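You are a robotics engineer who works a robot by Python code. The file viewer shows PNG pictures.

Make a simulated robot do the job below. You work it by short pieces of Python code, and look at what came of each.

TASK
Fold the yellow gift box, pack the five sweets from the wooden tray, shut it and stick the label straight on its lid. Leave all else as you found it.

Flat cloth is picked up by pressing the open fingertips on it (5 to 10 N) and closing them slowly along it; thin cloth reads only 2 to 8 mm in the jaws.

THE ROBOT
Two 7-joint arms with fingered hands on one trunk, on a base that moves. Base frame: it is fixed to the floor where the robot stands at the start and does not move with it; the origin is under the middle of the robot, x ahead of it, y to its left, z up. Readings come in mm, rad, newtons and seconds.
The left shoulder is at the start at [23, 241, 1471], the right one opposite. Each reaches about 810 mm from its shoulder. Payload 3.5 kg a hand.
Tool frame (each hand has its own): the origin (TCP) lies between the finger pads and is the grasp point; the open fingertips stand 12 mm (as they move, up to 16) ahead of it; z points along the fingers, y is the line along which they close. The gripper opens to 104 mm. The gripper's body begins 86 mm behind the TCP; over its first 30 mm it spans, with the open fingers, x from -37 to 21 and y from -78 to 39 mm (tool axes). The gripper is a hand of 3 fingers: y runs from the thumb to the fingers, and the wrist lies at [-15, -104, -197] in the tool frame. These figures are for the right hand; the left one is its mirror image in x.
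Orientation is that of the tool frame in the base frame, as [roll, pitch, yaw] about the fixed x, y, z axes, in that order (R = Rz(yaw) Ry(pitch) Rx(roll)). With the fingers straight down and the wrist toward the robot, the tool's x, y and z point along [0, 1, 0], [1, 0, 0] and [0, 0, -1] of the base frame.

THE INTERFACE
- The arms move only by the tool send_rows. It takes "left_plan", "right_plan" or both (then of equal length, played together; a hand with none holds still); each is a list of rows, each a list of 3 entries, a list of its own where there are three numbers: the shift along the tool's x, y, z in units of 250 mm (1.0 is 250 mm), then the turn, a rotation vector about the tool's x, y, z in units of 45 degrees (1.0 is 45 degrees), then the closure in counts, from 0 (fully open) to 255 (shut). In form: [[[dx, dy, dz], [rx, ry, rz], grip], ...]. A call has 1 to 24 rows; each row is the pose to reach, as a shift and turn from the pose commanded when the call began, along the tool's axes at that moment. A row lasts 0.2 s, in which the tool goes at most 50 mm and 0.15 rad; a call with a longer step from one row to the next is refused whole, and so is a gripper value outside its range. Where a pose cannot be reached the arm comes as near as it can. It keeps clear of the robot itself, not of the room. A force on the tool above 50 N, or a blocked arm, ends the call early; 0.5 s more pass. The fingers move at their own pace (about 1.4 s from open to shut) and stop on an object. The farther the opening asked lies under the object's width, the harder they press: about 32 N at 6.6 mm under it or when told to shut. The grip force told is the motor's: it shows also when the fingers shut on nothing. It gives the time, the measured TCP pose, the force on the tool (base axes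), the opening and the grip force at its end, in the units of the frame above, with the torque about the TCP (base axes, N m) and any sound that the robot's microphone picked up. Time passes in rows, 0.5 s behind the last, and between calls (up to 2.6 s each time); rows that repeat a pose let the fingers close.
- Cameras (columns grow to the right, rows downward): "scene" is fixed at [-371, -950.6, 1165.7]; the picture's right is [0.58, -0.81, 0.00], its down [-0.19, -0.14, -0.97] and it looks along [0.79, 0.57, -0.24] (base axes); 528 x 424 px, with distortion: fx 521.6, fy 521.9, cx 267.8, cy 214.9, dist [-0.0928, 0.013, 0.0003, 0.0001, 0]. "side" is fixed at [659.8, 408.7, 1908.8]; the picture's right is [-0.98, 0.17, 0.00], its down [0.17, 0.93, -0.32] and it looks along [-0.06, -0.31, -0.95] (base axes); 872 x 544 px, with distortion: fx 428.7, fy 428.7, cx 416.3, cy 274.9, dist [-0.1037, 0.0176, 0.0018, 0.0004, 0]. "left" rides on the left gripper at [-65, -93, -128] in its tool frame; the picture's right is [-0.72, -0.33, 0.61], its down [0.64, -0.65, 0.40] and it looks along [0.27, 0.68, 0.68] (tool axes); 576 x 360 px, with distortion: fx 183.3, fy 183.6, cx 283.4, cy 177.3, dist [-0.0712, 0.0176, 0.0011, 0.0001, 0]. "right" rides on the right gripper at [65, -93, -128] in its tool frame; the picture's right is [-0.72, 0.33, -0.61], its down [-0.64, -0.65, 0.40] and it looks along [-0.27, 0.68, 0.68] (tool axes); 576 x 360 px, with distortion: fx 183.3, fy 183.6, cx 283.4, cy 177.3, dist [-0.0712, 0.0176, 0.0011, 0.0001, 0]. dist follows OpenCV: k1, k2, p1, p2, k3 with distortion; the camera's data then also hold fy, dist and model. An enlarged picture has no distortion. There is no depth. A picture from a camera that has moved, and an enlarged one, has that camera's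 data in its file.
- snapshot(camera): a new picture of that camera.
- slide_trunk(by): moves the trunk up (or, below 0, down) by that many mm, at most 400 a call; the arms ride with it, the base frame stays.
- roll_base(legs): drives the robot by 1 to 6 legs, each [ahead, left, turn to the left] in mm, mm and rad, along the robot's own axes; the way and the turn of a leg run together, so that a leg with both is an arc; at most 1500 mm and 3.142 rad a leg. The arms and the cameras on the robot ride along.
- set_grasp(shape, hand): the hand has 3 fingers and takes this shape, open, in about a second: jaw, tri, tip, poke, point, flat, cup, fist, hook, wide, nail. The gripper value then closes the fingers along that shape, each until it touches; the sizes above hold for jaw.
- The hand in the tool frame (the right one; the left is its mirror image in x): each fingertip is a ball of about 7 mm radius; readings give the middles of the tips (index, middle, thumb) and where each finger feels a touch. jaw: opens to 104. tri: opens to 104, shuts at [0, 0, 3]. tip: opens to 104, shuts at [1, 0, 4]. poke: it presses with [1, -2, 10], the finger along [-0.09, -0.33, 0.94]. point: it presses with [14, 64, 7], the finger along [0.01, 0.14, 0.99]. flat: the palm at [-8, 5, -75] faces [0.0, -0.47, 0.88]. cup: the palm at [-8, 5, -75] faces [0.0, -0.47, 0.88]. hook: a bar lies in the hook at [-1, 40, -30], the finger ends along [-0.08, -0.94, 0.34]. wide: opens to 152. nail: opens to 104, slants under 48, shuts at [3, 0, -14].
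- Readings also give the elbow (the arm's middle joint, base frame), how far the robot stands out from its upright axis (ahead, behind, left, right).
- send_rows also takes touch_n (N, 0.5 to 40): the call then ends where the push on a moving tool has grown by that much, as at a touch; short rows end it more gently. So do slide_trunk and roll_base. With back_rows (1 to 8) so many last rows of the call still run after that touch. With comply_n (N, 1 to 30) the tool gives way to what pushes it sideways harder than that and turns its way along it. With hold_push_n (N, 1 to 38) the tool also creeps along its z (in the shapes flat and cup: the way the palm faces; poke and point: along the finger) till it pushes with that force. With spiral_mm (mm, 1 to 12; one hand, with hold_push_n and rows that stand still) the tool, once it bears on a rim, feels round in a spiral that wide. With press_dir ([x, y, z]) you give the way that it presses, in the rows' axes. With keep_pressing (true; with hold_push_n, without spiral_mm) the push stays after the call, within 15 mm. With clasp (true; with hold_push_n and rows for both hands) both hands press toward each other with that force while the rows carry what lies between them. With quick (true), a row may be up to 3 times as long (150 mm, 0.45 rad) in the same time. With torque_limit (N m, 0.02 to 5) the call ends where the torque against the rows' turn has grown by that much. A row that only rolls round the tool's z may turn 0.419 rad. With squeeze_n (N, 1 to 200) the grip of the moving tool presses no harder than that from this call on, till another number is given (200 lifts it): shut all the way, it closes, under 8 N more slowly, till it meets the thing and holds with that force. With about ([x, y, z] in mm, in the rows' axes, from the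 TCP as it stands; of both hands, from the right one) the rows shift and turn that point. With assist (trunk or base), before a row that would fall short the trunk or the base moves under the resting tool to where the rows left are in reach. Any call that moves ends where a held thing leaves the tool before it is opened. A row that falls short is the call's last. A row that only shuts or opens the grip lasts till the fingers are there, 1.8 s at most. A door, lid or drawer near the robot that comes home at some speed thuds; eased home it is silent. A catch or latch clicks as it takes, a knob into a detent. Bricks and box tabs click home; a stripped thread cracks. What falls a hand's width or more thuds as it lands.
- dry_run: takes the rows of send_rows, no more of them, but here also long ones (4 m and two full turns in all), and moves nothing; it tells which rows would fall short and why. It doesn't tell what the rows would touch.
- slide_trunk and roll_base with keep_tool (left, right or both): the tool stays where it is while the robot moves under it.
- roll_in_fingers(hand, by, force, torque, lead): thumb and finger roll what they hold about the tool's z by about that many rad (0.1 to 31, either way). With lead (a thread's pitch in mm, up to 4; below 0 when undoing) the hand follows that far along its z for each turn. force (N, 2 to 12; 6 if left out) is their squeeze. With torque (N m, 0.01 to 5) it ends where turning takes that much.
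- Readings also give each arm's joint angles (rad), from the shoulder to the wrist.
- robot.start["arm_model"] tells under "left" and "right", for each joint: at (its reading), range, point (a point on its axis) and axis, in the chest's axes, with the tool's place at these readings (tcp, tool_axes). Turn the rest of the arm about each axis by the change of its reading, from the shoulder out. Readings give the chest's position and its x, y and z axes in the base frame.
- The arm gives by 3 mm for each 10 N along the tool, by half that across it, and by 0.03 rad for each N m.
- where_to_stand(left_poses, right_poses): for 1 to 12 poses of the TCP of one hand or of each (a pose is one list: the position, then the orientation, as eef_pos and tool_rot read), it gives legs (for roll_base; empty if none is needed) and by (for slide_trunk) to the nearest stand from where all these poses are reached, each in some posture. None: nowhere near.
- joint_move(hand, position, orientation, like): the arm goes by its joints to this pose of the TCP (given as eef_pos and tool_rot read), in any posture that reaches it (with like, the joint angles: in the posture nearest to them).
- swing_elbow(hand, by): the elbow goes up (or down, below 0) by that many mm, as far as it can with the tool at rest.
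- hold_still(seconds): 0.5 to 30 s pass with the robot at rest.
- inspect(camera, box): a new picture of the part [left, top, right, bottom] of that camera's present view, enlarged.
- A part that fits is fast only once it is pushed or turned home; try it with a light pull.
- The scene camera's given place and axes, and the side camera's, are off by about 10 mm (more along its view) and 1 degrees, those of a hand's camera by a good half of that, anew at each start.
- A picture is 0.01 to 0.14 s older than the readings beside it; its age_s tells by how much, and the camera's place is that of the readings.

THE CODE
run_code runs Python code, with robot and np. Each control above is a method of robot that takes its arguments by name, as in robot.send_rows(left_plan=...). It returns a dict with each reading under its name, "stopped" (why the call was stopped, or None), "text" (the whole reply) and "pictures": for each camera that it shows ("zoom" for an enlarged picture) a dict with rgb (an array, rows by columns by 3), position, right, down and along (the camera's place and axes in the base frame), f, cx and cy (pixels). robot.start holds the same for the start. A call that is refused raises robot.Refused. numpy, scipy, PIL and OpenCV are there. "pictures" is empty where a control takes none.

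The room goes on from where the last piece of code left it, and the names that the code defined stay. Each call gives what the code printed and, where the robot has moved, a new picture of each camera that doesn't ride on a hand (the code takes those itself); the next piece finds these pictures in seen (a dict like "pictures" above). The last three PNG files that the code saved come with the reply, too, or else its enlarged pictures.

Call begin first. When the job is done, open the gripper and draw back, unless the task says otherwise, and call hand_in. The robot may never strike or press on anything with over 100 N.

Request:
begin()

```text
The code runs in /workdir/runs/start0.
time: 0.0
left_eef_pos: [282.5, -18.5, 1003.5]
left_tool_rot: [-3.141, -0.001, 1.571]
left_contact_force: [0.3, 0.0, 0.4]
left_ft_torque: [0.03, 0.01, -0.02]
left_finger_gap: 103.5
left_grasp_force: 0.0
left_shape: jaw
left_fingertips: [[-6.8, 57.8, 3.4], [10.7, 59.1, 4.0], [0.0, -58.4, 2.4]]
left_joint angles: [0.002, 0.065, -1.028, 1.845, -0.522, -1.442, 1.011]
left_elbow: [37.1, 234.8, 1167.5]
right_eef_pos: [326.4, -341.1, 1004.9]
right_tool_rot: [3.141, 0.0, 1.574]
right_contact_force: [0.4, 0.7, 0.0]
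right_ft_torque: [0.01, 0.0, 0.0]
right_finger_gap: 103.6
right_grasp_force: 0.0
right_shape: jaw
right_fingertips: [[5.4, 57.8, 3.0], [-10.6, 58.8, 4.0], [0.5, -58.5, 1.5]]
right_joint angles: [-0.405, 0.672, -0.044, 2.037, 0.346, -0.904, 0.405]
right_elbow: [-47.5, -426.5, 1240.9]
trunk travel left (down, up): [-565.0, 189.0]
robot x, y, heading: [-1.9, 3.6, -0.003]
stands out: [403.0, 240.0, 308.0, 500.0]
chest position: [4.2, 0.5, 1472.2]
chest axes: [[1.0, 0.0, -0.0095], [0.0, 1.0, 0.0], [0.0095, 0.0, 1.0]]
at 0 s; pictures: scene, side
```

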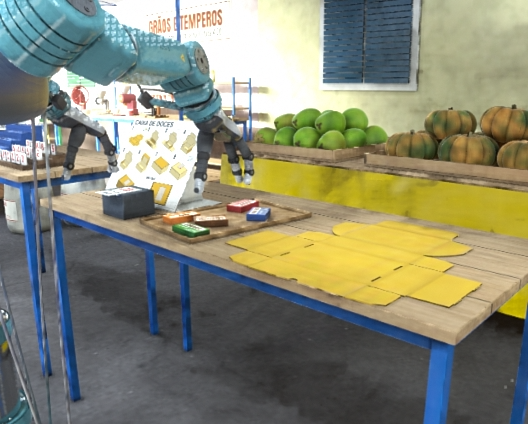

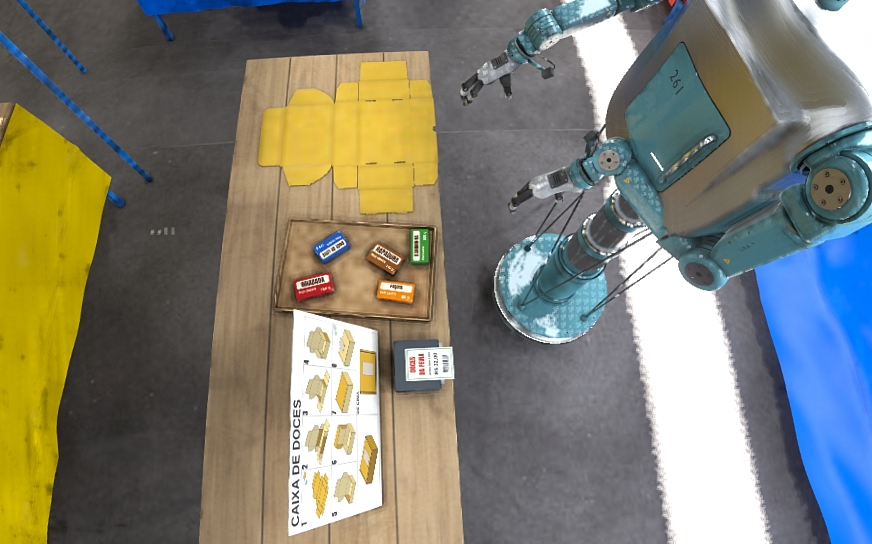

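```python
import numpy as np, cv2
from PIL import Image
print(robot.start.keys())
print(robot.start['arm_model'])
def save(p,name):
    Image.fromarray(p['rgb']).save(name)
r=robot.inspect(camera='side',box=[270,300,400,544]); save(r['pictures']['zoom'],'a.png'); print(r['text'])
r=robot.inspect(camera='side',box=[240,45,460,225]); save(r['pictures']['zoom'],'b.png')
r=robot.inspect(camera='scene',box=[90,110,220,220]); save(r['pictures']['zoom'],'c.png')
print({k:(v.shape if hasattr(v,'shape') else v) for k,v in r['pictures']['zoom'].items()})
```

```text
dict_keys(['stopped', 'text', 'time', 'left_eef_pos', 'left_tool_rot', 'left_contact_force', 'left_ft_torque', 'left_finger_gap', 'left_grasp_force', 'left_shape', 'left_fingertips', 'left_joint angles', 'left_elbow', 'right_eef_pos', 'right_tool_rot', 'right_contact_force', 'right_ft_torque', 'right_finger_gap', 'right_grasp_force', 'right_shape', 'right_fingertips', 'right_joint angles', 'right_elbow', 'trunk travel left (down, up)', 'robot x, y, heading', 'stands out', 'chest position', 'chest axes', 'pictures', 'arm_model'])
{'left': {'at': [0.00192, 0.06423, -1.028, 1.84551, -0.52168, -1.44094, 1.01037], 'range': [[-1.15192, 2.96706], [-0.40143, 2.56563], [-2.56563, 2.56563], [0.03491, 2.51327], [-2.86234, 2.86234], [-2.00713, 2.00713], [-3.00197, 3.00197]], 'point': [[20.0, 173.5, 0.0], [20.0, 240.5, 0.0], [20.2, 246.3, -90.3], [35.4, 235.3, -302.5], [83.7, 155.6, -311.1], [177.8, -3.4, -269.7], [211.3, -3.4, -313.3]], 'axis': [[0.0, -1.0, 0.0], [1.0, 0.0, 0.0018], [-0.0018, -0.0642, 0.9979], [-0.8562, -0.5154, -0.0348], [-0.4967, 0.8399, -0.2187], [-0.6716, -0.5316, -0.5162], [-0.6094, 0.0001, 0.7928]], 'slides': [False, False, False, False, False, False, False], 'tcp': [284.1, -18.5, -465.9], 'tool_axes': [[0.0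, 1.0, -0.0001], [1.0, 0.0, 0.0096], [0.0096, -0.0001, -1.0]]}, 'right': {'at': [-0.40457, 0.67265, -0.04398, 2.03662, 0.34575, -0.90356, 0.40527], 'range': [[-1.15192, 2.96706], [-0.40143, 2.56563], [-2.56563, 2.56563], [0.03491, 2.51327], [-2.86234, 2.86234], [-2.00713, 2.00713], [-3.00197, 3.00197]], 'point': [[20.0, -173.5, 0.0], [20.0, -240.5, 0.0], [-7.9, -296.9, -65.1], [-46.8, -427.4, -228.9], [41.6, -415.3, -257.3], [221.3, -356.5, -266.9], [254.8, -356.5, -310.5]], 'axis': [[0.0, -1.0, 0.0], [-0.9193, 0.0, 0.3937], [-0.3079, -0.6231, -0.719], [0.2855, -0.7814, 0.5549], [0.9492, 0.3105, -0.051], [0.3135, -0.9186, 0.2407], [0.6093, 0.0002, -0.7929]], 'slides': [False, False, False, False, False, False, False], 'tcp': [327.6, -341.4, -463.2], 'tool_axes': [[-0.0009, 1.0, -0.0004], [1.0, 0.0009, 0.0094], [0.0094, -0.0004, -1.0]]}}
2.11 times; it has an f, cx and cy of its own
{'position': (3,), 'right': (3,), 'down': (3,), 'along': (3,), 'f': 1986.4, 'cx': 698.6, 'cy': 405.3, 'age_s': 0.042, 'rgb': (425, 528, 3)}
at 0 s; pictures: a.png, b.png, c.png
```

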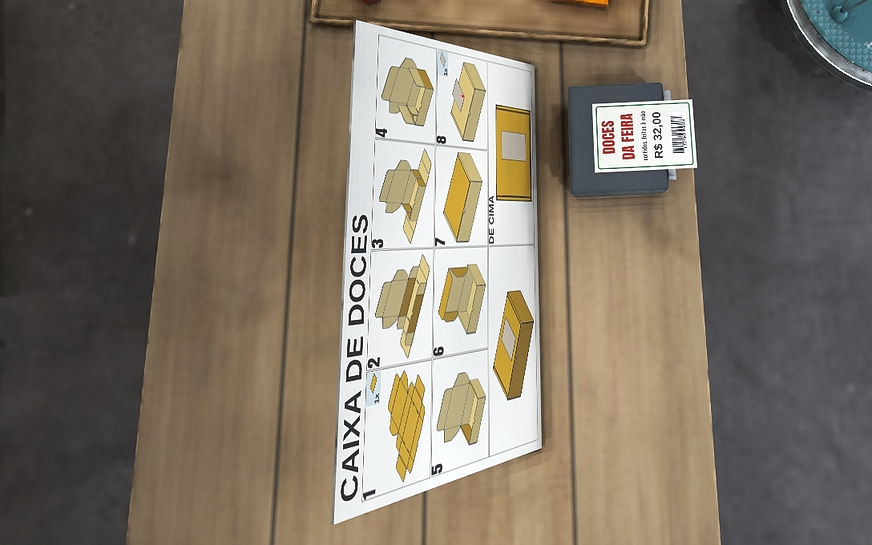

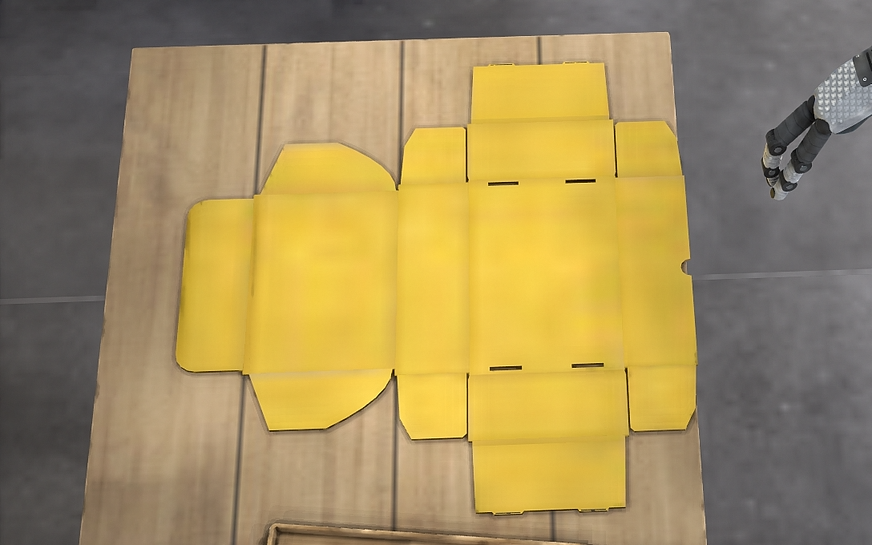

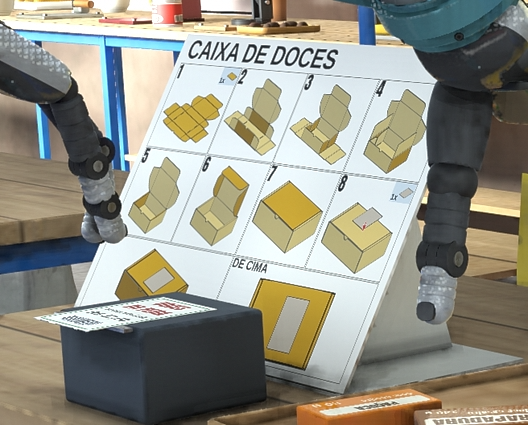

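```python
def insp(cam,box,name,rot=0,scale=1):
    r=robot.inspect(camera=cam,box=box); p=r['pictures']['zoom']
    im=Image.fromarray(p['rgb'])
    if rot: im=im.rotate(rot,expand=True)
    if scale!=1: im=im.resize((int(im.width*scale),int(im.height*scale)),Image.LANCZOS)
    im.save(name); return p
p=insp('scene',[120,120,205,188],'a.png',scale=2)
p=insp('side',[295,315,395,425],'b.png',rot=-90,scale=1.5)
p=insp('side',[295,415,395,525],'c.png',rot=-90,scale=1.5)
```

```text
at 0 s; pictures: a.png, b.png, c.png
```

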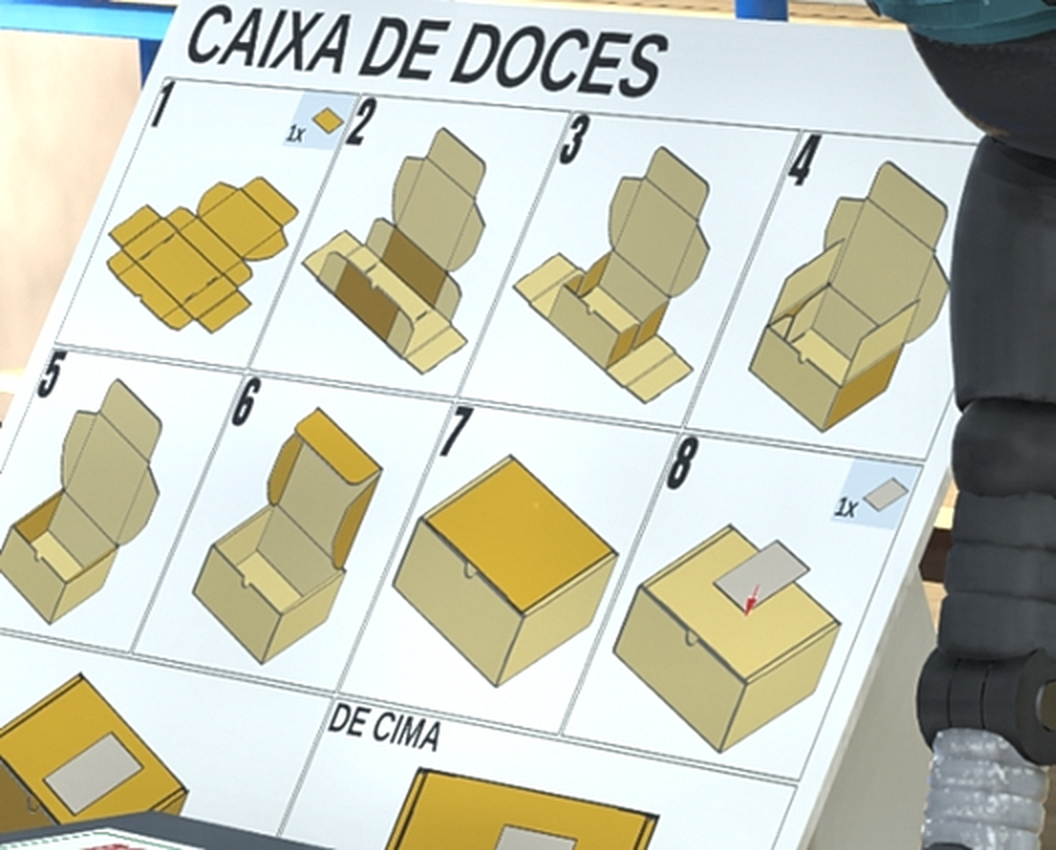

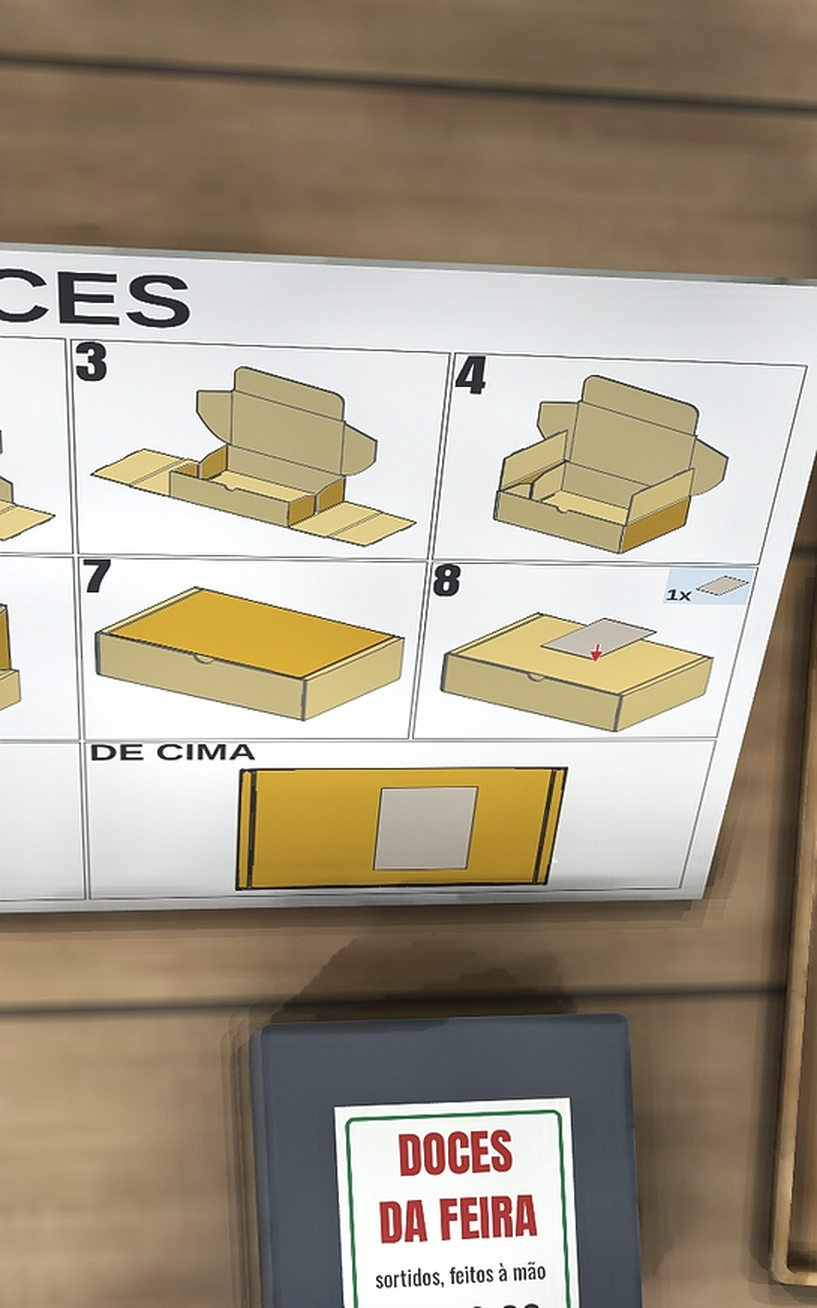

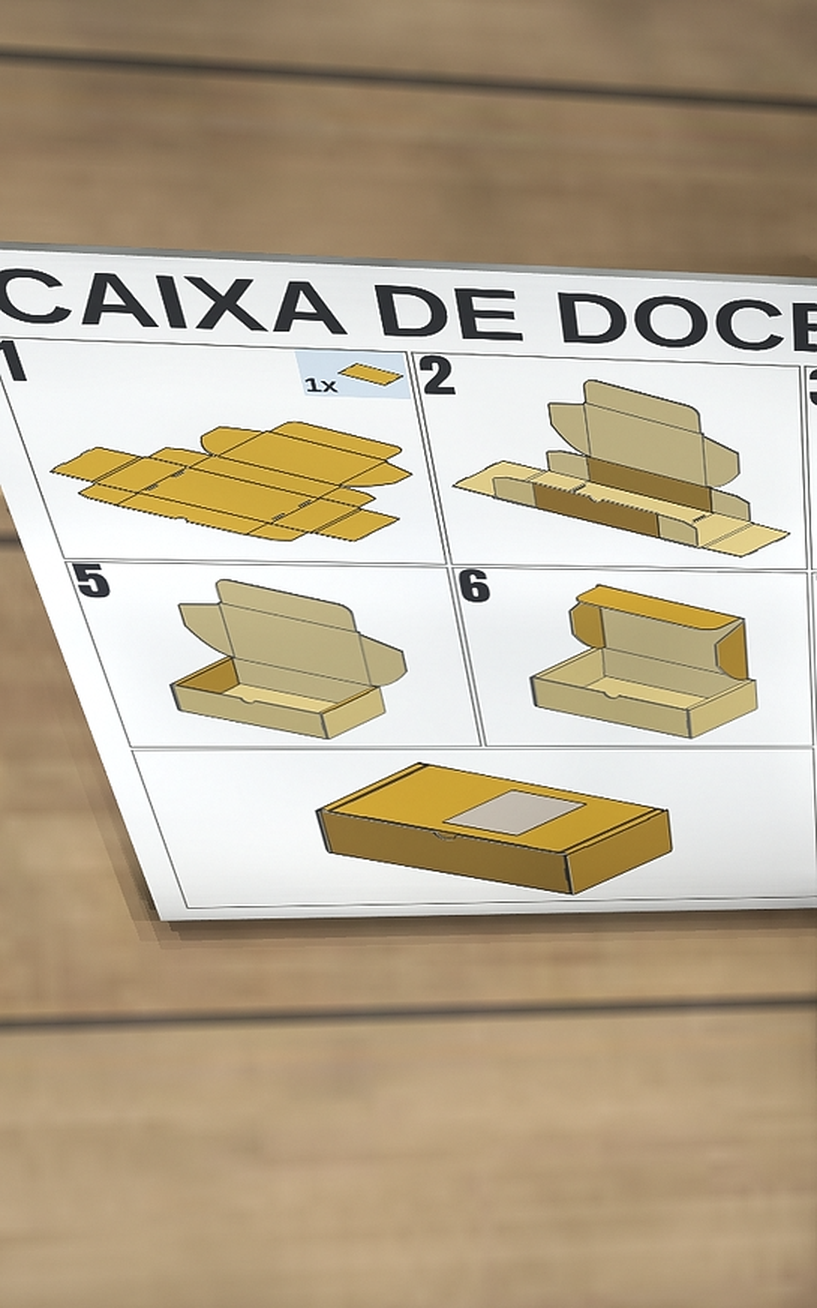

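```python
pS=insp('scene',[220,210,490,320],'a.png',scale=2)
pT=insp('side',[250,50,450,222],'b.png',scale=1.5)
print({k:v for k,v in pS.items() if k!='rgb'}); print({k:v for k,v in pT.items() if k!='rgb'})
r=robot.snapshot(camera='right'); save(r['pictures']['right'],'c.png'); print({k:v for k,v in r['pictures']['right'].items() if k!='rgb'})
print({k:v for k,v in robot.start['pictures']['side'].items() if k!='rgb'})
```

```text
{'position': array([-371. , -950.6, 1165.7]), 'right': array([ 0.584 , -0.8118,  0.    ]), 'down': array([-0.1912, -0.1376, -0.9719]), 'along': array([ 0.7889,  0.5675, -0.2356]), 'f': 1002.0, 'cx': 92.1, 'cy': 114.3, 'age_s': 0.042}
{'position': array([ 659.8,  408.7, 1908.8]), 'right': array([-0.9846,  0.1749,  0.    ]), 'down': array([ 0.166 ,  0.934 , -0.3165]), 'along': array([-0.0554, -0.3117, -0.9486]), 'f': 1274.3, 'cx': 643.8, 'cy': 702.7, 'age_s': 0.019}
{'position': array([ 232.9, -277.1, 1133.4]), 'right': array([ 0.3276, -0.7188,  0.6132]), 'down': array([-0.6532, -0.6412, -0.4028]), 'along': array([ 0.6827, -0.2685, -0.6795]), 'f': 183.3, 'cx': 283.4, 'cy': 177.3, 'fy': 183.6, 'dist': array([-0.0712,  0.0176,  0.0011,  0.0001,  0.    ]), 'model': 'radial', 'age_s': 0.048}
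{'position': array([ 659.8,  408.7, 1908.8]), 'right': array([-0.9846,  0.1749,  0.    ]), 'down': array([ 0.166 ,  0.934 , -0.3165]), 'along': array([-0.0554, -0.3117, -0.9486]), 'f': 428.7, 'cx': 416.3, 'cy': 274.9, 'fy': 428.7, 'dist': array([-0.1037,  0.0176,  0.0018,  0.0004,  0.    ]), 'model': 'radial', 'age_s': 0.019}
at 0 s; pictures: a.png, b.png, c.png
```

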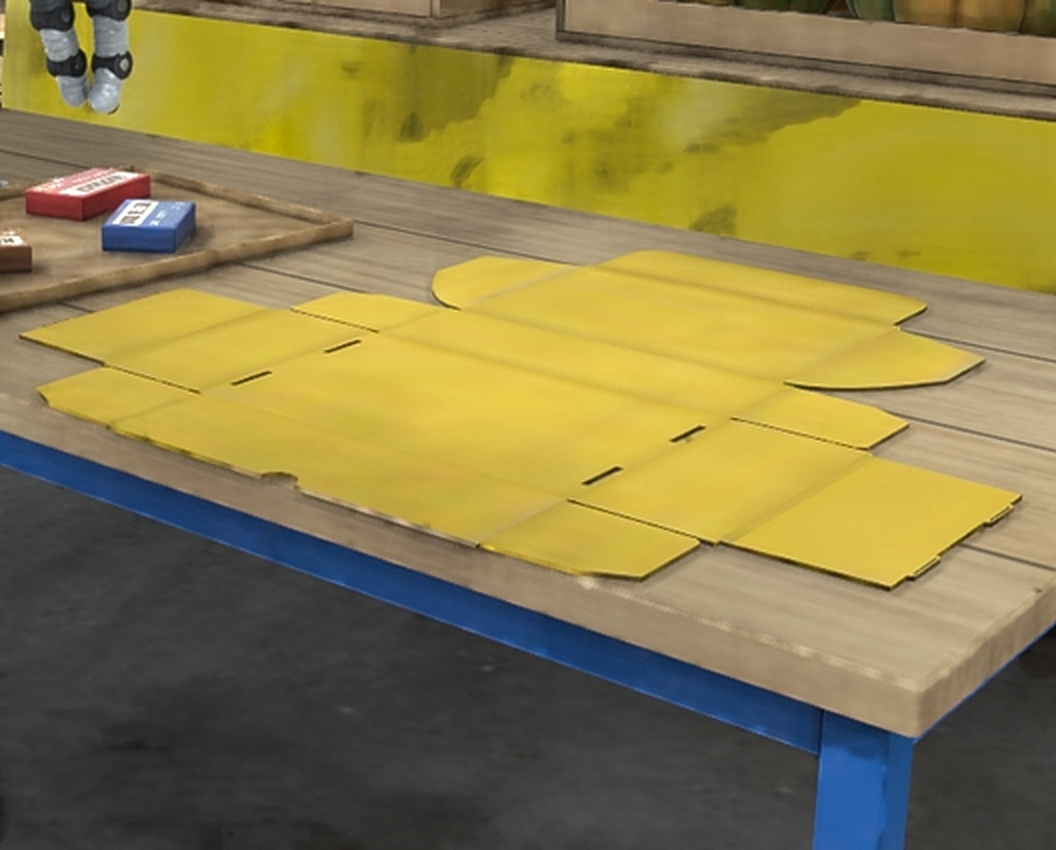

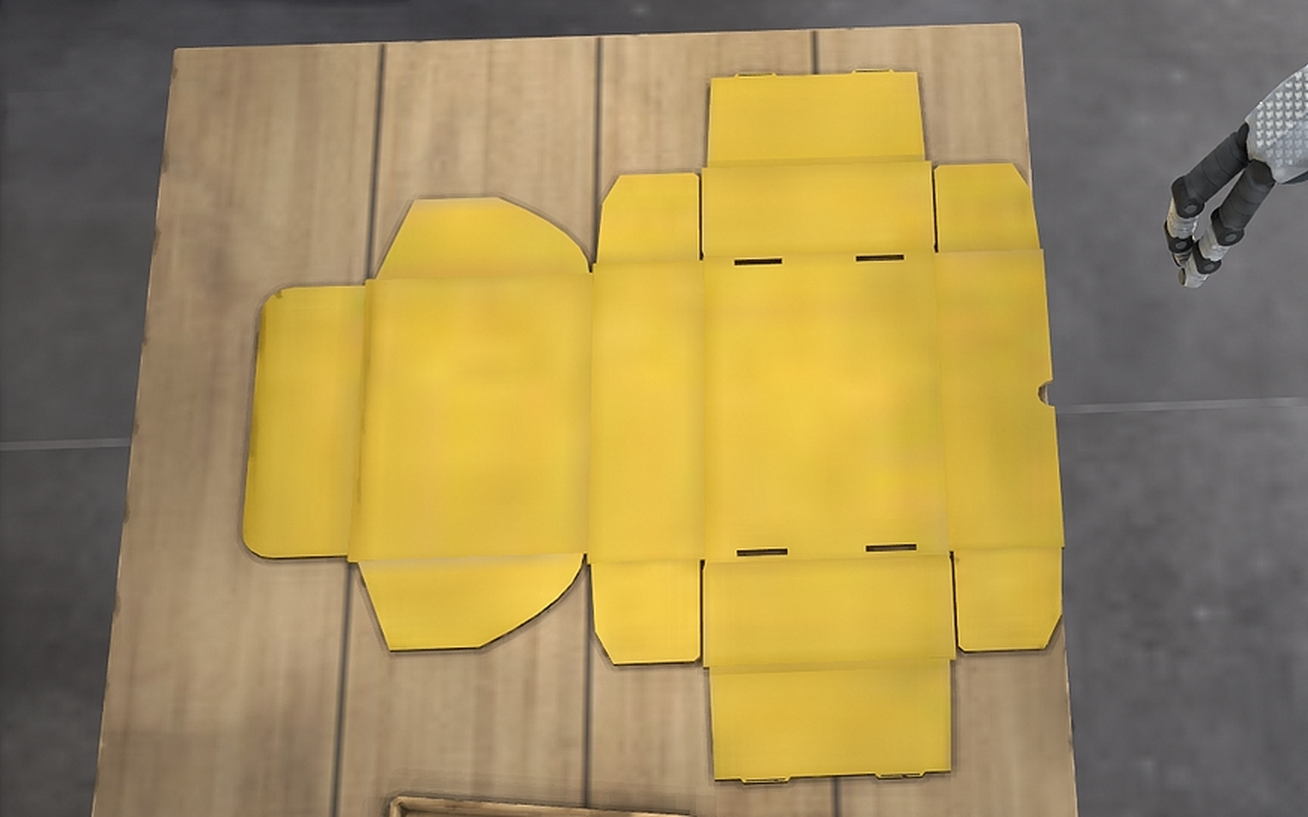

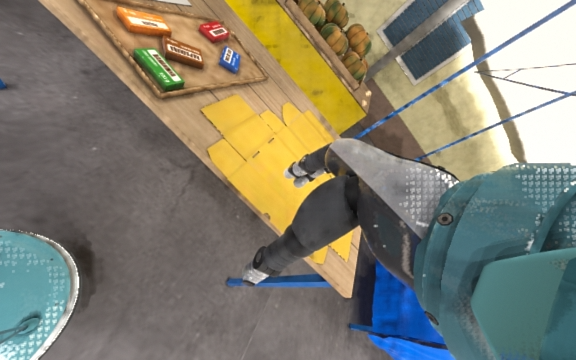

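```python
from scipy.spatial.transform import Rotation as Rot
np.set_printoptions(precision=1,suppress=True,linewidth=160)
def ray(p,u,v):
    if 'dist' in p and p['dist'] is not None:
        K=np.array([[p['f'],0,p['cx']],[0,p.get('fy',p['f']),p['cy']],[0,0,1]])
        xy=cv2.undistortPointsIter(np.array([[[u,v]]],float),K,np.array(p['dist'],float),None,None,(3,50,1e-9))[0,0]
    else: xy=((u-p['cx'])/p['f'],(v-p['cy'])/p['f'])
    d=p['right']*xy[0]+p['down']*xy[1]+p['along']
    return np.array(p['position'],float),d/np.linalg.norm(d)
def onz(p,u,v,z):
    o,d=ray(p,u,v); return o+d*(z-o[2])/d[2]
def proj(p,X):
    X=np.atleast_2d(np.array(X,float))-p['position']
    c=np.stack([X@p['right'],X@p['down'],X@p['along']],1)
    x=c[:,0]/c[:,2]; y=c[:,1]/c[:,2]
    if 'dist' in p and p['dist'] is not None:
        k1,k2,p1,p2,k3=p['dist']; r2=x*x+y*y; s=1+k1*r2+k2*r2**2
        x,y=x*s+2*p1*x*y+p2*(r2+2*x*x), y*s+p1*(r2+2*y*y)+2*p2*x*y
    return np.stack([p['f']*x+p['cx'],p.get('fy',p['f'])*y+p['cy']],1)
def tri(*obs):
    A=np.zeros((3,3));b=np.zeros(3);rs=[]
    for p,u,v in obs:
        o,d=ray(p,u,v);M=np.eye(3)-np.outer(d,d);A+=M;b+=M@o;rs.append((o,M))
    X=np.linalg.solve(A,b)
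    return X,[round(float(np.linalg.norm(M@(X-o))),1) for o,M in rs]
pairs={'tablecorner':((919,688),(1019,24)),'Rflap near':((891,585),(917,72)),'Rflap far':((1021,496),(711,78)),
'Lflap near':((21,336),(950,771)),'Lflap far':((182,289),(714,779)),'notch':((280,474),(1039,392)),
'slotRn':((603,476),(880,258)),'slotRf':((688,434),(758,262)),'slotLn':((251,378),(891,548)),'slotLf':((342,346),(762,552)),'dustR':((985,361),(414,199))}
for k,(a,b) in pairs.items():
    print(k,*tri((pS,a[0]/2,a[1]/2),(pT,b[0]/1.5,b[1]/1.5)))
```

```text
tablecorner [ 412.4 -755.7  791. ] [0.4, 0.4]
Rflap near [ 496.4 -718.4  796.6] [0.5, 0.5]
Rflap far [ 647.  -738.4  796.7] [0.2, 0.2]
Lflap near [ 570.  -146.8  796.4] [1.7, 1.7]
Lflap far [ 720.2 -166.4  797.7] [2.4, 2.4]
notch [ 458.2 -419.9  797.7] [3.9, 3.9]
slotRn [ 550.2 -555.5  796.8] [0.3, 0.3]
slotRf [ 636.3 -566.8  797.4] [0.3, 0.3]
slotLn [ 580.7 -316.9  797.5] [1.5, 1.5]
slotLf [ 666.4 -328.2  798.4] [1.7, 1.7]
dustR [ 871.9 -663.5  797.7] [1.3, 1.3]
at 0 s; pictures: none, as the robot has not moved
```

```python
def rect(p,c,ang,z,xr,yr,s=2.0,grid=20):
    # top view: picture up = local x, picture left = local y
    ca,sa=np.cos(ang),np.sin(ang)
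    H=int((xr[1]-xr[0])*s);W=int((yr[1]-yr[0])*s)
    xs=xr[1]-np.arange(H)/s; ys=yr[1]-np.arange(W)/s
    X,Y=np.meshgrid(xs,ys,indexing='ij')
    P=np.stack([c[0]+ca*X-sa*Y,c[1]+sa*X+ca*Y,np.full_like(X,z)],-1).reshape(-1,3)
    uv=proj(p,P).astype(np.float32)
    im=cv2.remap(p['rgb'],uv[:,0].reshape(H,W),uv[:,1].reshape(H,W),cv2.INTER_CUBIC)
    if grid:
        for x in range(int(np.ceil(xr[0]/grid))*grid,int(xr[1]),grid):
            v=int((xr[1]-x)*s); cv2.line(im,(0,v),(8,v),(255,0,0),1); cv2.putText(im,str(x),(10,v+4),0,0.38,(255,0,0),1)
        for y in range(int(np.ceil(yr[0]/grid))*grid,int(yr[1]),grid):
            u=int((yr[1]-y)*s); cv2.line(im,(u,0),(u,8),(255,0,0),1); cv2.putText(im,str(y),(u-12,20),0,0.33,(255,0,0),1)
        for x in range(int(np.ceil(xr[0]/grid))*grid,int(xr[1]),grid):
            for y in range(int(np.ceil(yr[0]/grid))*grid,int(yr[1]),grid):
                cv2.circle(im,(int((yr[1]-y)*s),int((xr[1]-x)*s)),1,(255,0,0),-1)
    return im
sl=[onz(pT,a/1.5,b/1.5,797) for a,b in [(880,258),(758,262),(891,548),(762,552)]]
c0=np.mean(sl,0); d=(sl[2]+sl[3]-sl[0]-sl[1]); a0=np.arctan2(-d[0],d[1]); print(c0,np.degrees(a0))
Image.fromarray(rect(pT,c0,a0,797,(-200,440),(-330,330))).save('a.png')
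print(onz(pT,1019/1.5,24/1.5,795),onz(pT,1078/1.5,816/1.5,795),onz(pT,175/1.5,49/1.5,795))
ps=robot.start['pictures']['side']
Image.fromarray(rect(ps,(0,0),0,797,(300,1200),(-850,750),s=0.9,grid=100)).save('b.png')
```

```text
[ 608.9 -443.2  797. ] -7.47760481353258
[ 413.1 -751.   795. ] [ 495.7 -103.1  795. ] [1036.6 -837.5  795. ]
at 0 s; pictures: a.png, b.png
```

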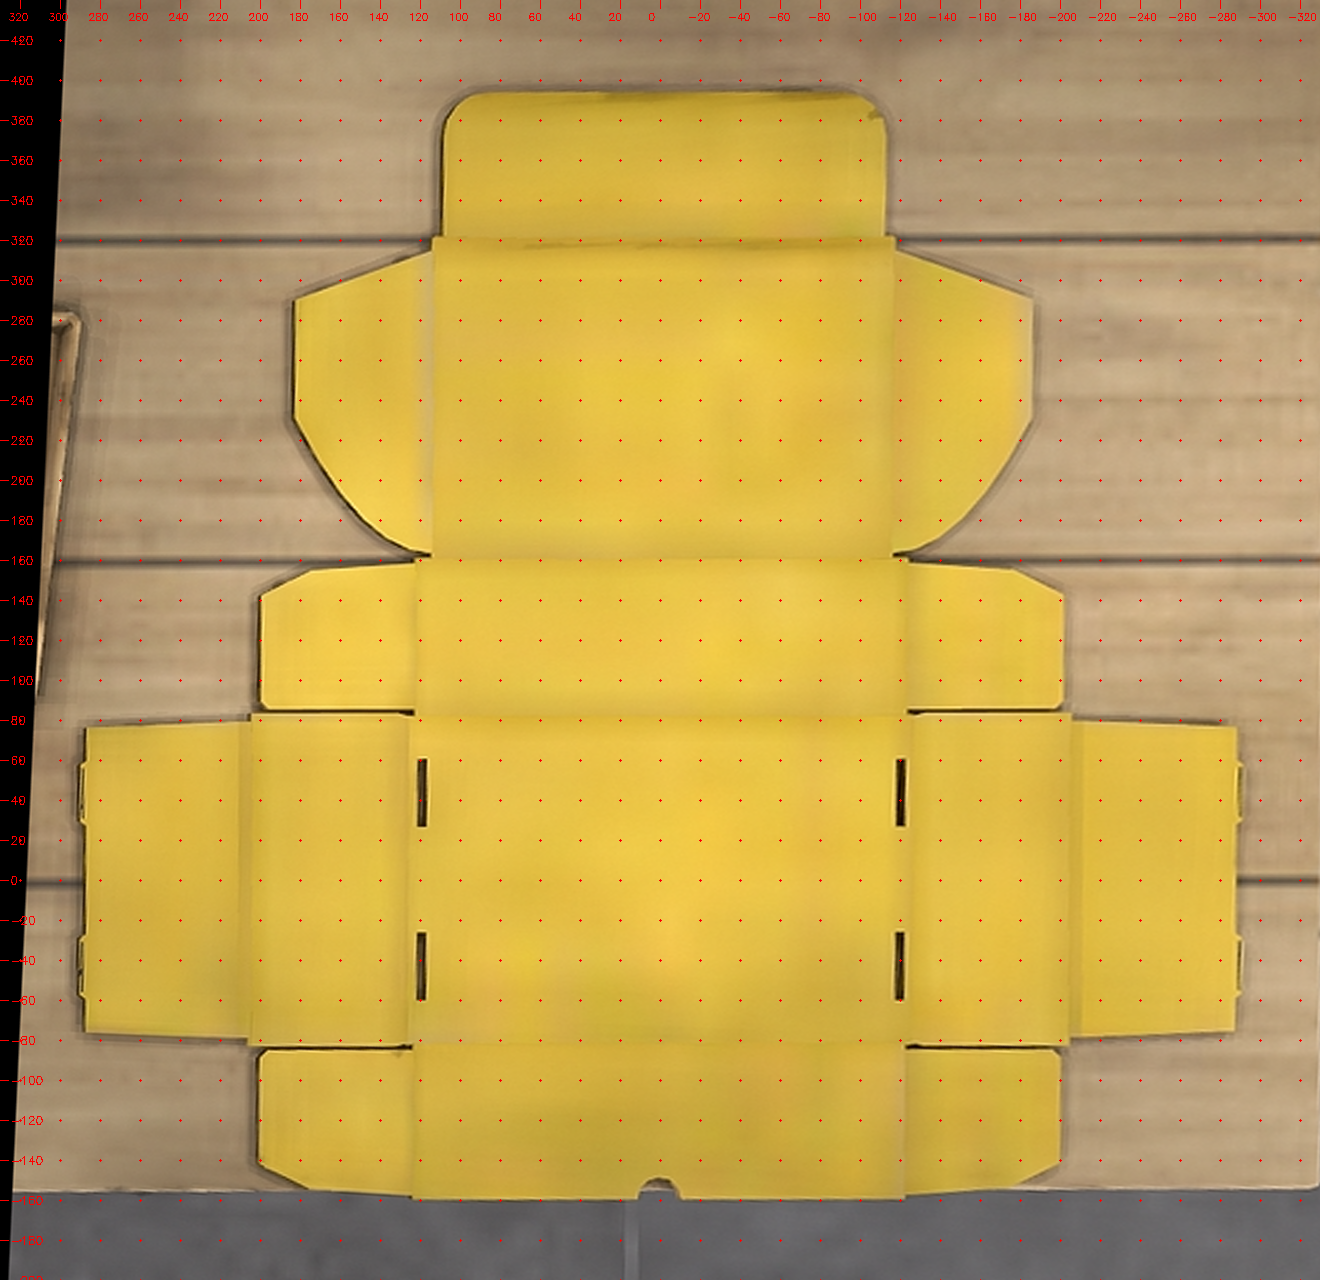

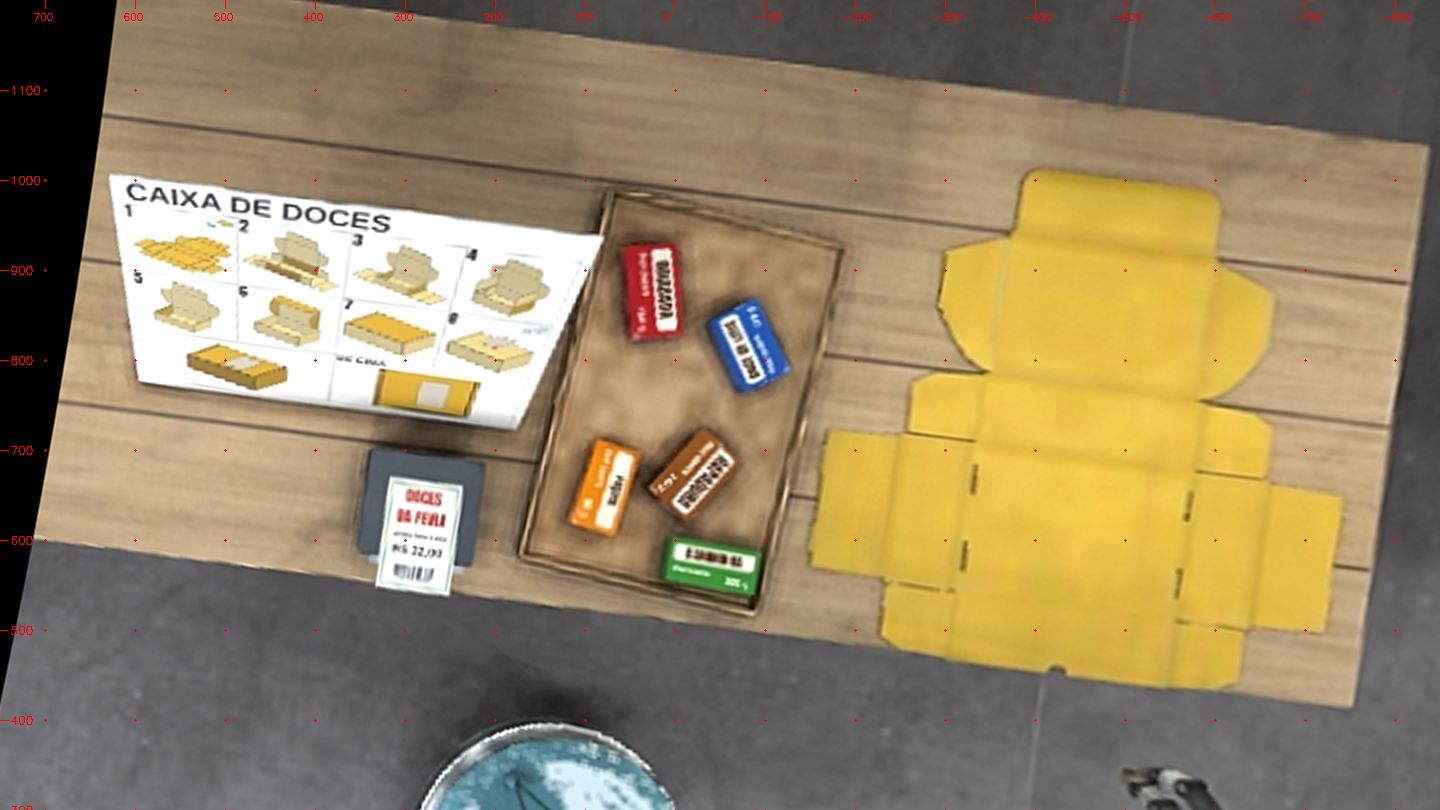

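```python
def B2W(x,y,z=797,c=None,a=None):
    c=c0 if c is None else c; a=a0 if a is None else a
    return np.array([c[0]+np.cos(a)*x-np.sin(a)*y,c[1]+np.sin(a)*x+np.cos(a)*y,z])
o=[np.pi,0,np.pi/2+a0]
L=[list(B2W(x,y,810))+o for x,y in [(0,0),(0,300),(200,150),(-100,100)]]
R=[list(B2W(x,y,810))+o for x,y in [(0,0),(0,-300),(200,-150),(-100,-100)]]
r=robot.where_to_stand(left_poses=L,right_poses=R); print(r)
p=insp('scene',[300,215,490,315],'a.png',scale=2)
p=insp('scene',[90,175,180,225],'b.png',scale=2)
p=insp('side',[480,100,760,400],'c.png',scale=1)
```

```text
{'stopped': None, 'text': 'legs: [[75.0, -300.0, 0.0], [0.0, 0.0, -0.262]]\nby: -500.0', 'legs': [[75.0, -300.0, 0.0], [0.0, 0.0, -0.262]], 'by': -500.0, 'pictures': {}}
at 0 s; pictures: scene, side, a.png, b.png, c.png
```

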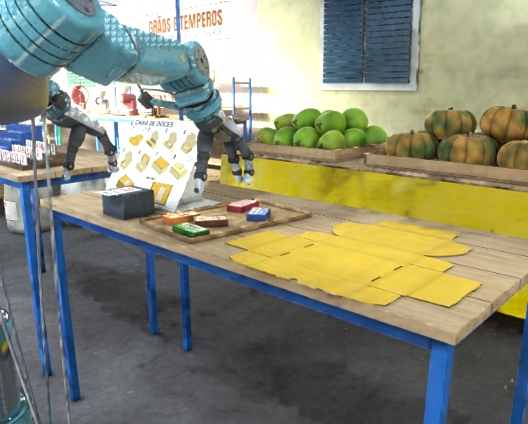

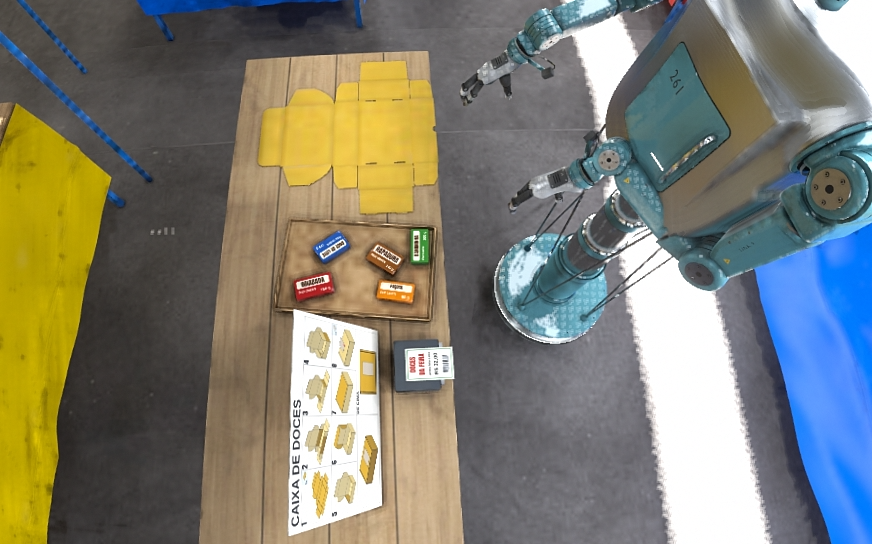

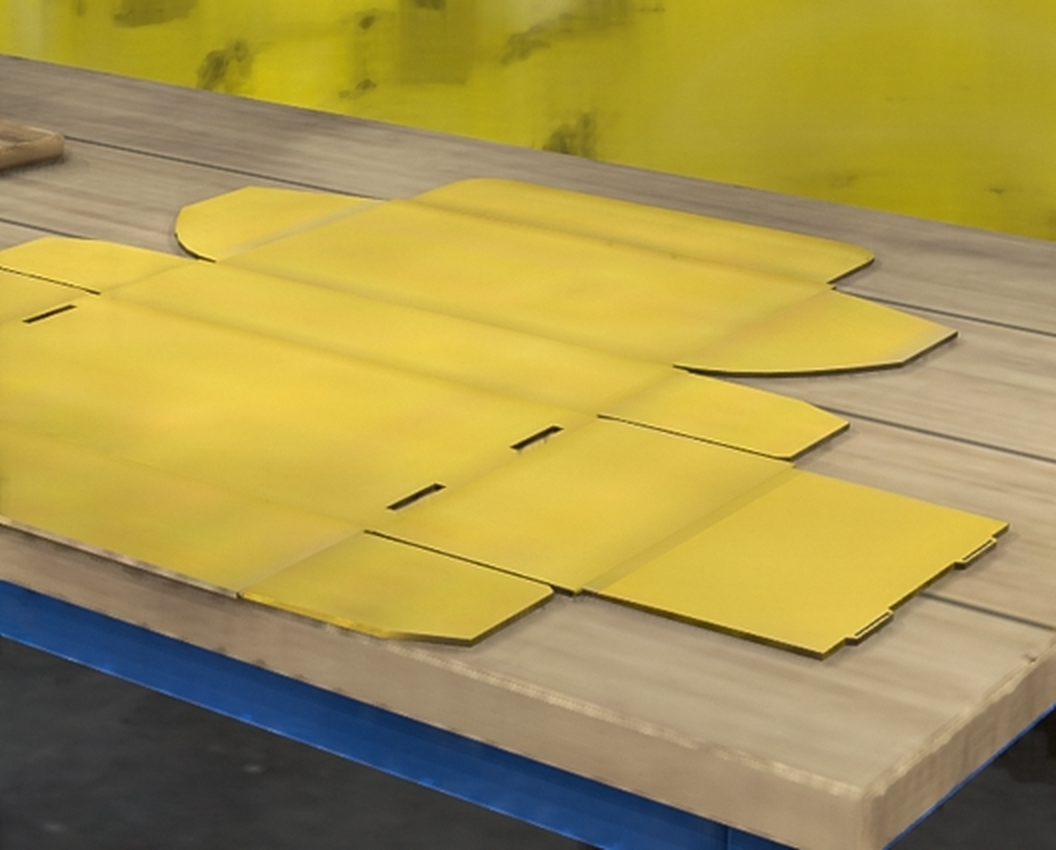

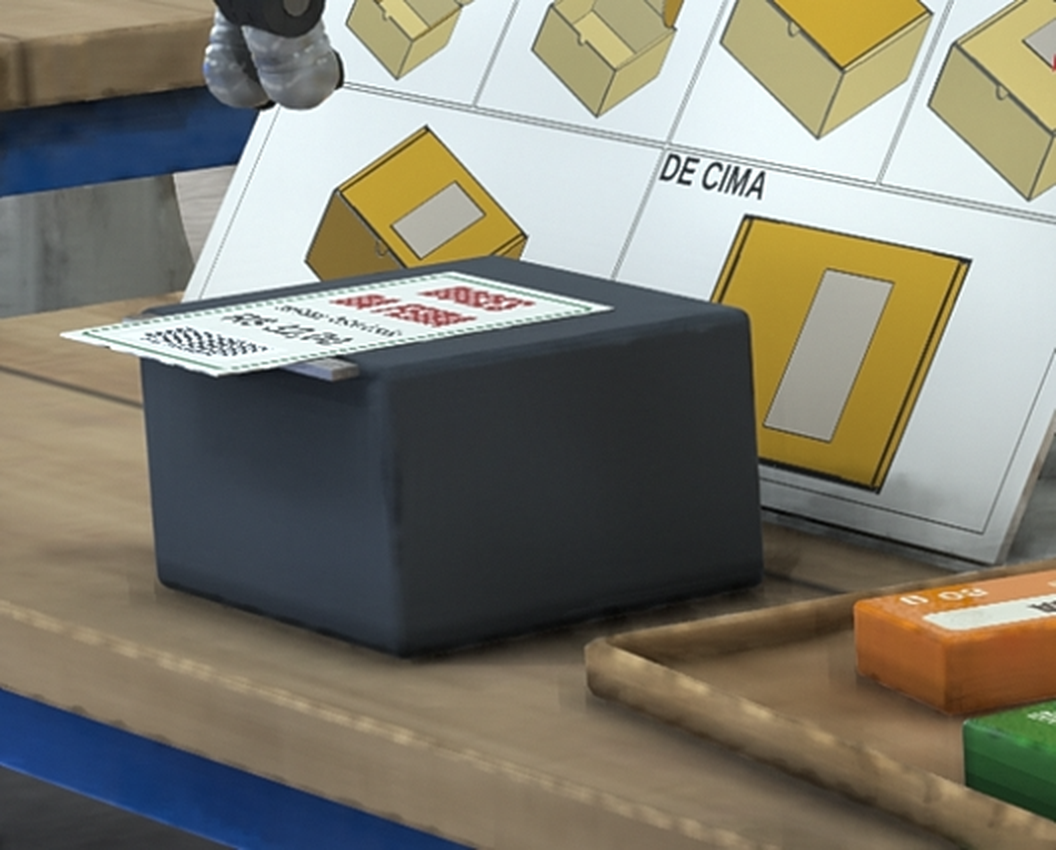

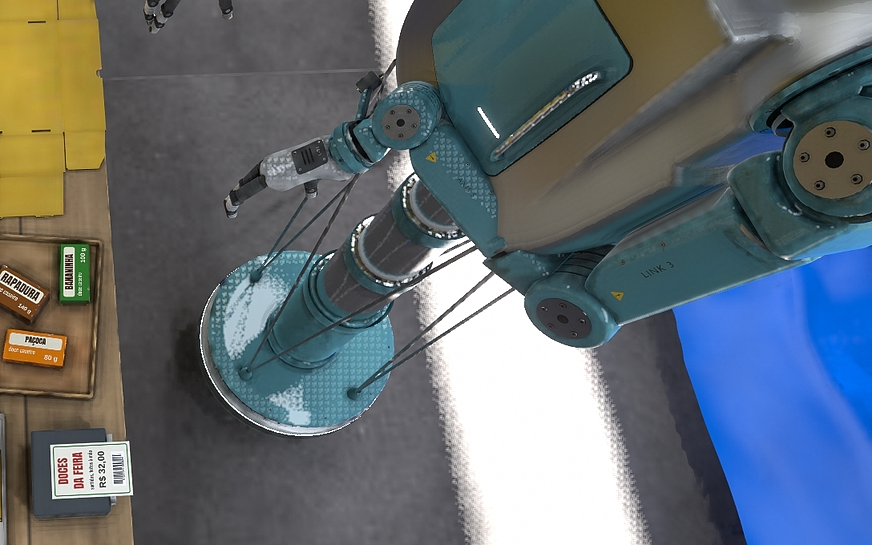

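```python
ZT=795.0
TO=np.array([c0[0],c0[1],ZT]); TA=a0
TR=Rot.from_euler('z',TA).as_matrix()
def W(p): return TO+TR@np.array(p,float)
def T(p): return TR.T@(np.array(p,float)-TO)
S={k:v for k,v in robot.start.items() if k not in('pictures','arm_model','text')}
GR={'left':0,'right':0}
def upd(r):
    for k in list(S):
        if 'touch' in k or 'sound' in k: S.pop(k)
    for k,v in r.items():
        if k not in('pictures',): S[k]=v
    return r
def pose(h):
    return T(S[h+'_eef_pos']), TR.T@Rot.from_euler('xyz',S[h+'_tool_rot']).as_matrix()
def tips(h):
    p,R=pose(h); return p+np.array(S[h+'_fingertips'])@R.T
def F(h): return TR.T@np.array(S[h+'_contact_force'])
def ori(z,y):
    z=np.array(z,float);z/=np.linalg.norm(z);y=np.array(y,float);y=y-z*(y@z);y/=np.linalg.norm(y)
    return np.stack([np.cross(y,z),y,z],1)
def rot(ax,deg):
    ax={'x':[1,0,0],'y':[0,1,0],'z':[0,0,1]}.get(ax,ax) if isinstance(ax,str) else ax
    ax=np.array(ax,float); return Rot.from_rotvec(ax/np.linalg.norm(ax)*np.radians(deg)).as_matrix()
DOWN=ori([0,0,-1],[1,0,0])
def st(hs=('left','right')):
    for h in hs:
        p,R=pose(h)
        ex={k:S[k] for k in S if k.startswith(h) and 'touch' in k}
        print(h,'p',p,'z',np.array2string(R[:,2],precision=2),'y',np.array2string(R[:,1],precision=2),'F',F(h),'gap',S[h+'_finger_gap'],'gf',S[h+'_grasp_force'],'elb',T(S[h+'_elbow']).round(),ex)
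    if S.get('stopped'): print('STOPPED',S['stopped'])
r=upd(robot.roll_base(legs=[[0,-382,0],[143,0,0],[0,0,float(a0)]])); print(r['text'])
st(); print(T(S['chest position']))
```

```text
time: 4.2
left_eef_pos: [420.3, -442.9, 1001.7]
left_tool_rot: [-3.141, 0.0, 1.438]
left_contact_force: [0.2, 0.1, 0.4]
left_ft_torque: [0.01, 0.04, -0.03]
left_finger_gap: 103.5
left_grasp_force: 0.1
left_shape: jaw
left_fingertips: [[-6.8, 57.8, 3.4], [10.7, 59.1, 4.0], [0.0, -58.4, 2.4]]
left_joint angles: [0.002, 0.065, -1.028, 1.845, -0.522, -1.442, 1.011]
left_elbow: [207.4, -159.1, 1168.7]
right_eef_pos: [421.7, -770.3, 1004.5]
right_tool_rot: [-3.141, -0.001, 1.439]
right_contact_force: [0.1, -0.8, -0.6]
right_ft_torque: [0.02, 0.02, 0.0]
right_finger_gap: 103.6
right_grasp_force: 0.0
right_shape: jaw
right_fingertips: [[5.4, 57.8, 3.0], [-10.6, 58.8, 4.0], [0.5, -58.5, 1.5]]
right_joint angles: [-0.405, 0.672, -0.044, 2.037, 0.346, -0.904, 0.405]
right_elbow: [39.8, -802.9, 1244.2]
trunk travel left (down, up): [-565.0, 189.0]
robot x, y, heading: [141.9, -385.5, -0.13]
stands out: [403.0, 240.0, 308.0, 500.0]
chest position: [146.5, -388.3, 1470.7]
chest axes: [[0.9913, -0.1311, -0.0101], [0.1311, 0.9914, 0.0], [0.01, -0.0013, 0.9999]]
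left p [-187.1  -24.3  206.7] z [-0.  0. -1.] y [ 1. -0. -0.] F [0.2 0.1 0.4] gap 103.5 gf 0.1 elb [-435.  229.  374.] {}
right p [-143.1 -348.7  209.5] z [-0.  0. -1.] y [ 1. -0. -0.] F [ 0.2 -0.8 -0.6] gap 103.6 gf 0.0 elb [-517. -431.  449.] {}
[-465.6   -5.8  675.7]
at 4 s; pictures: scene, side
```

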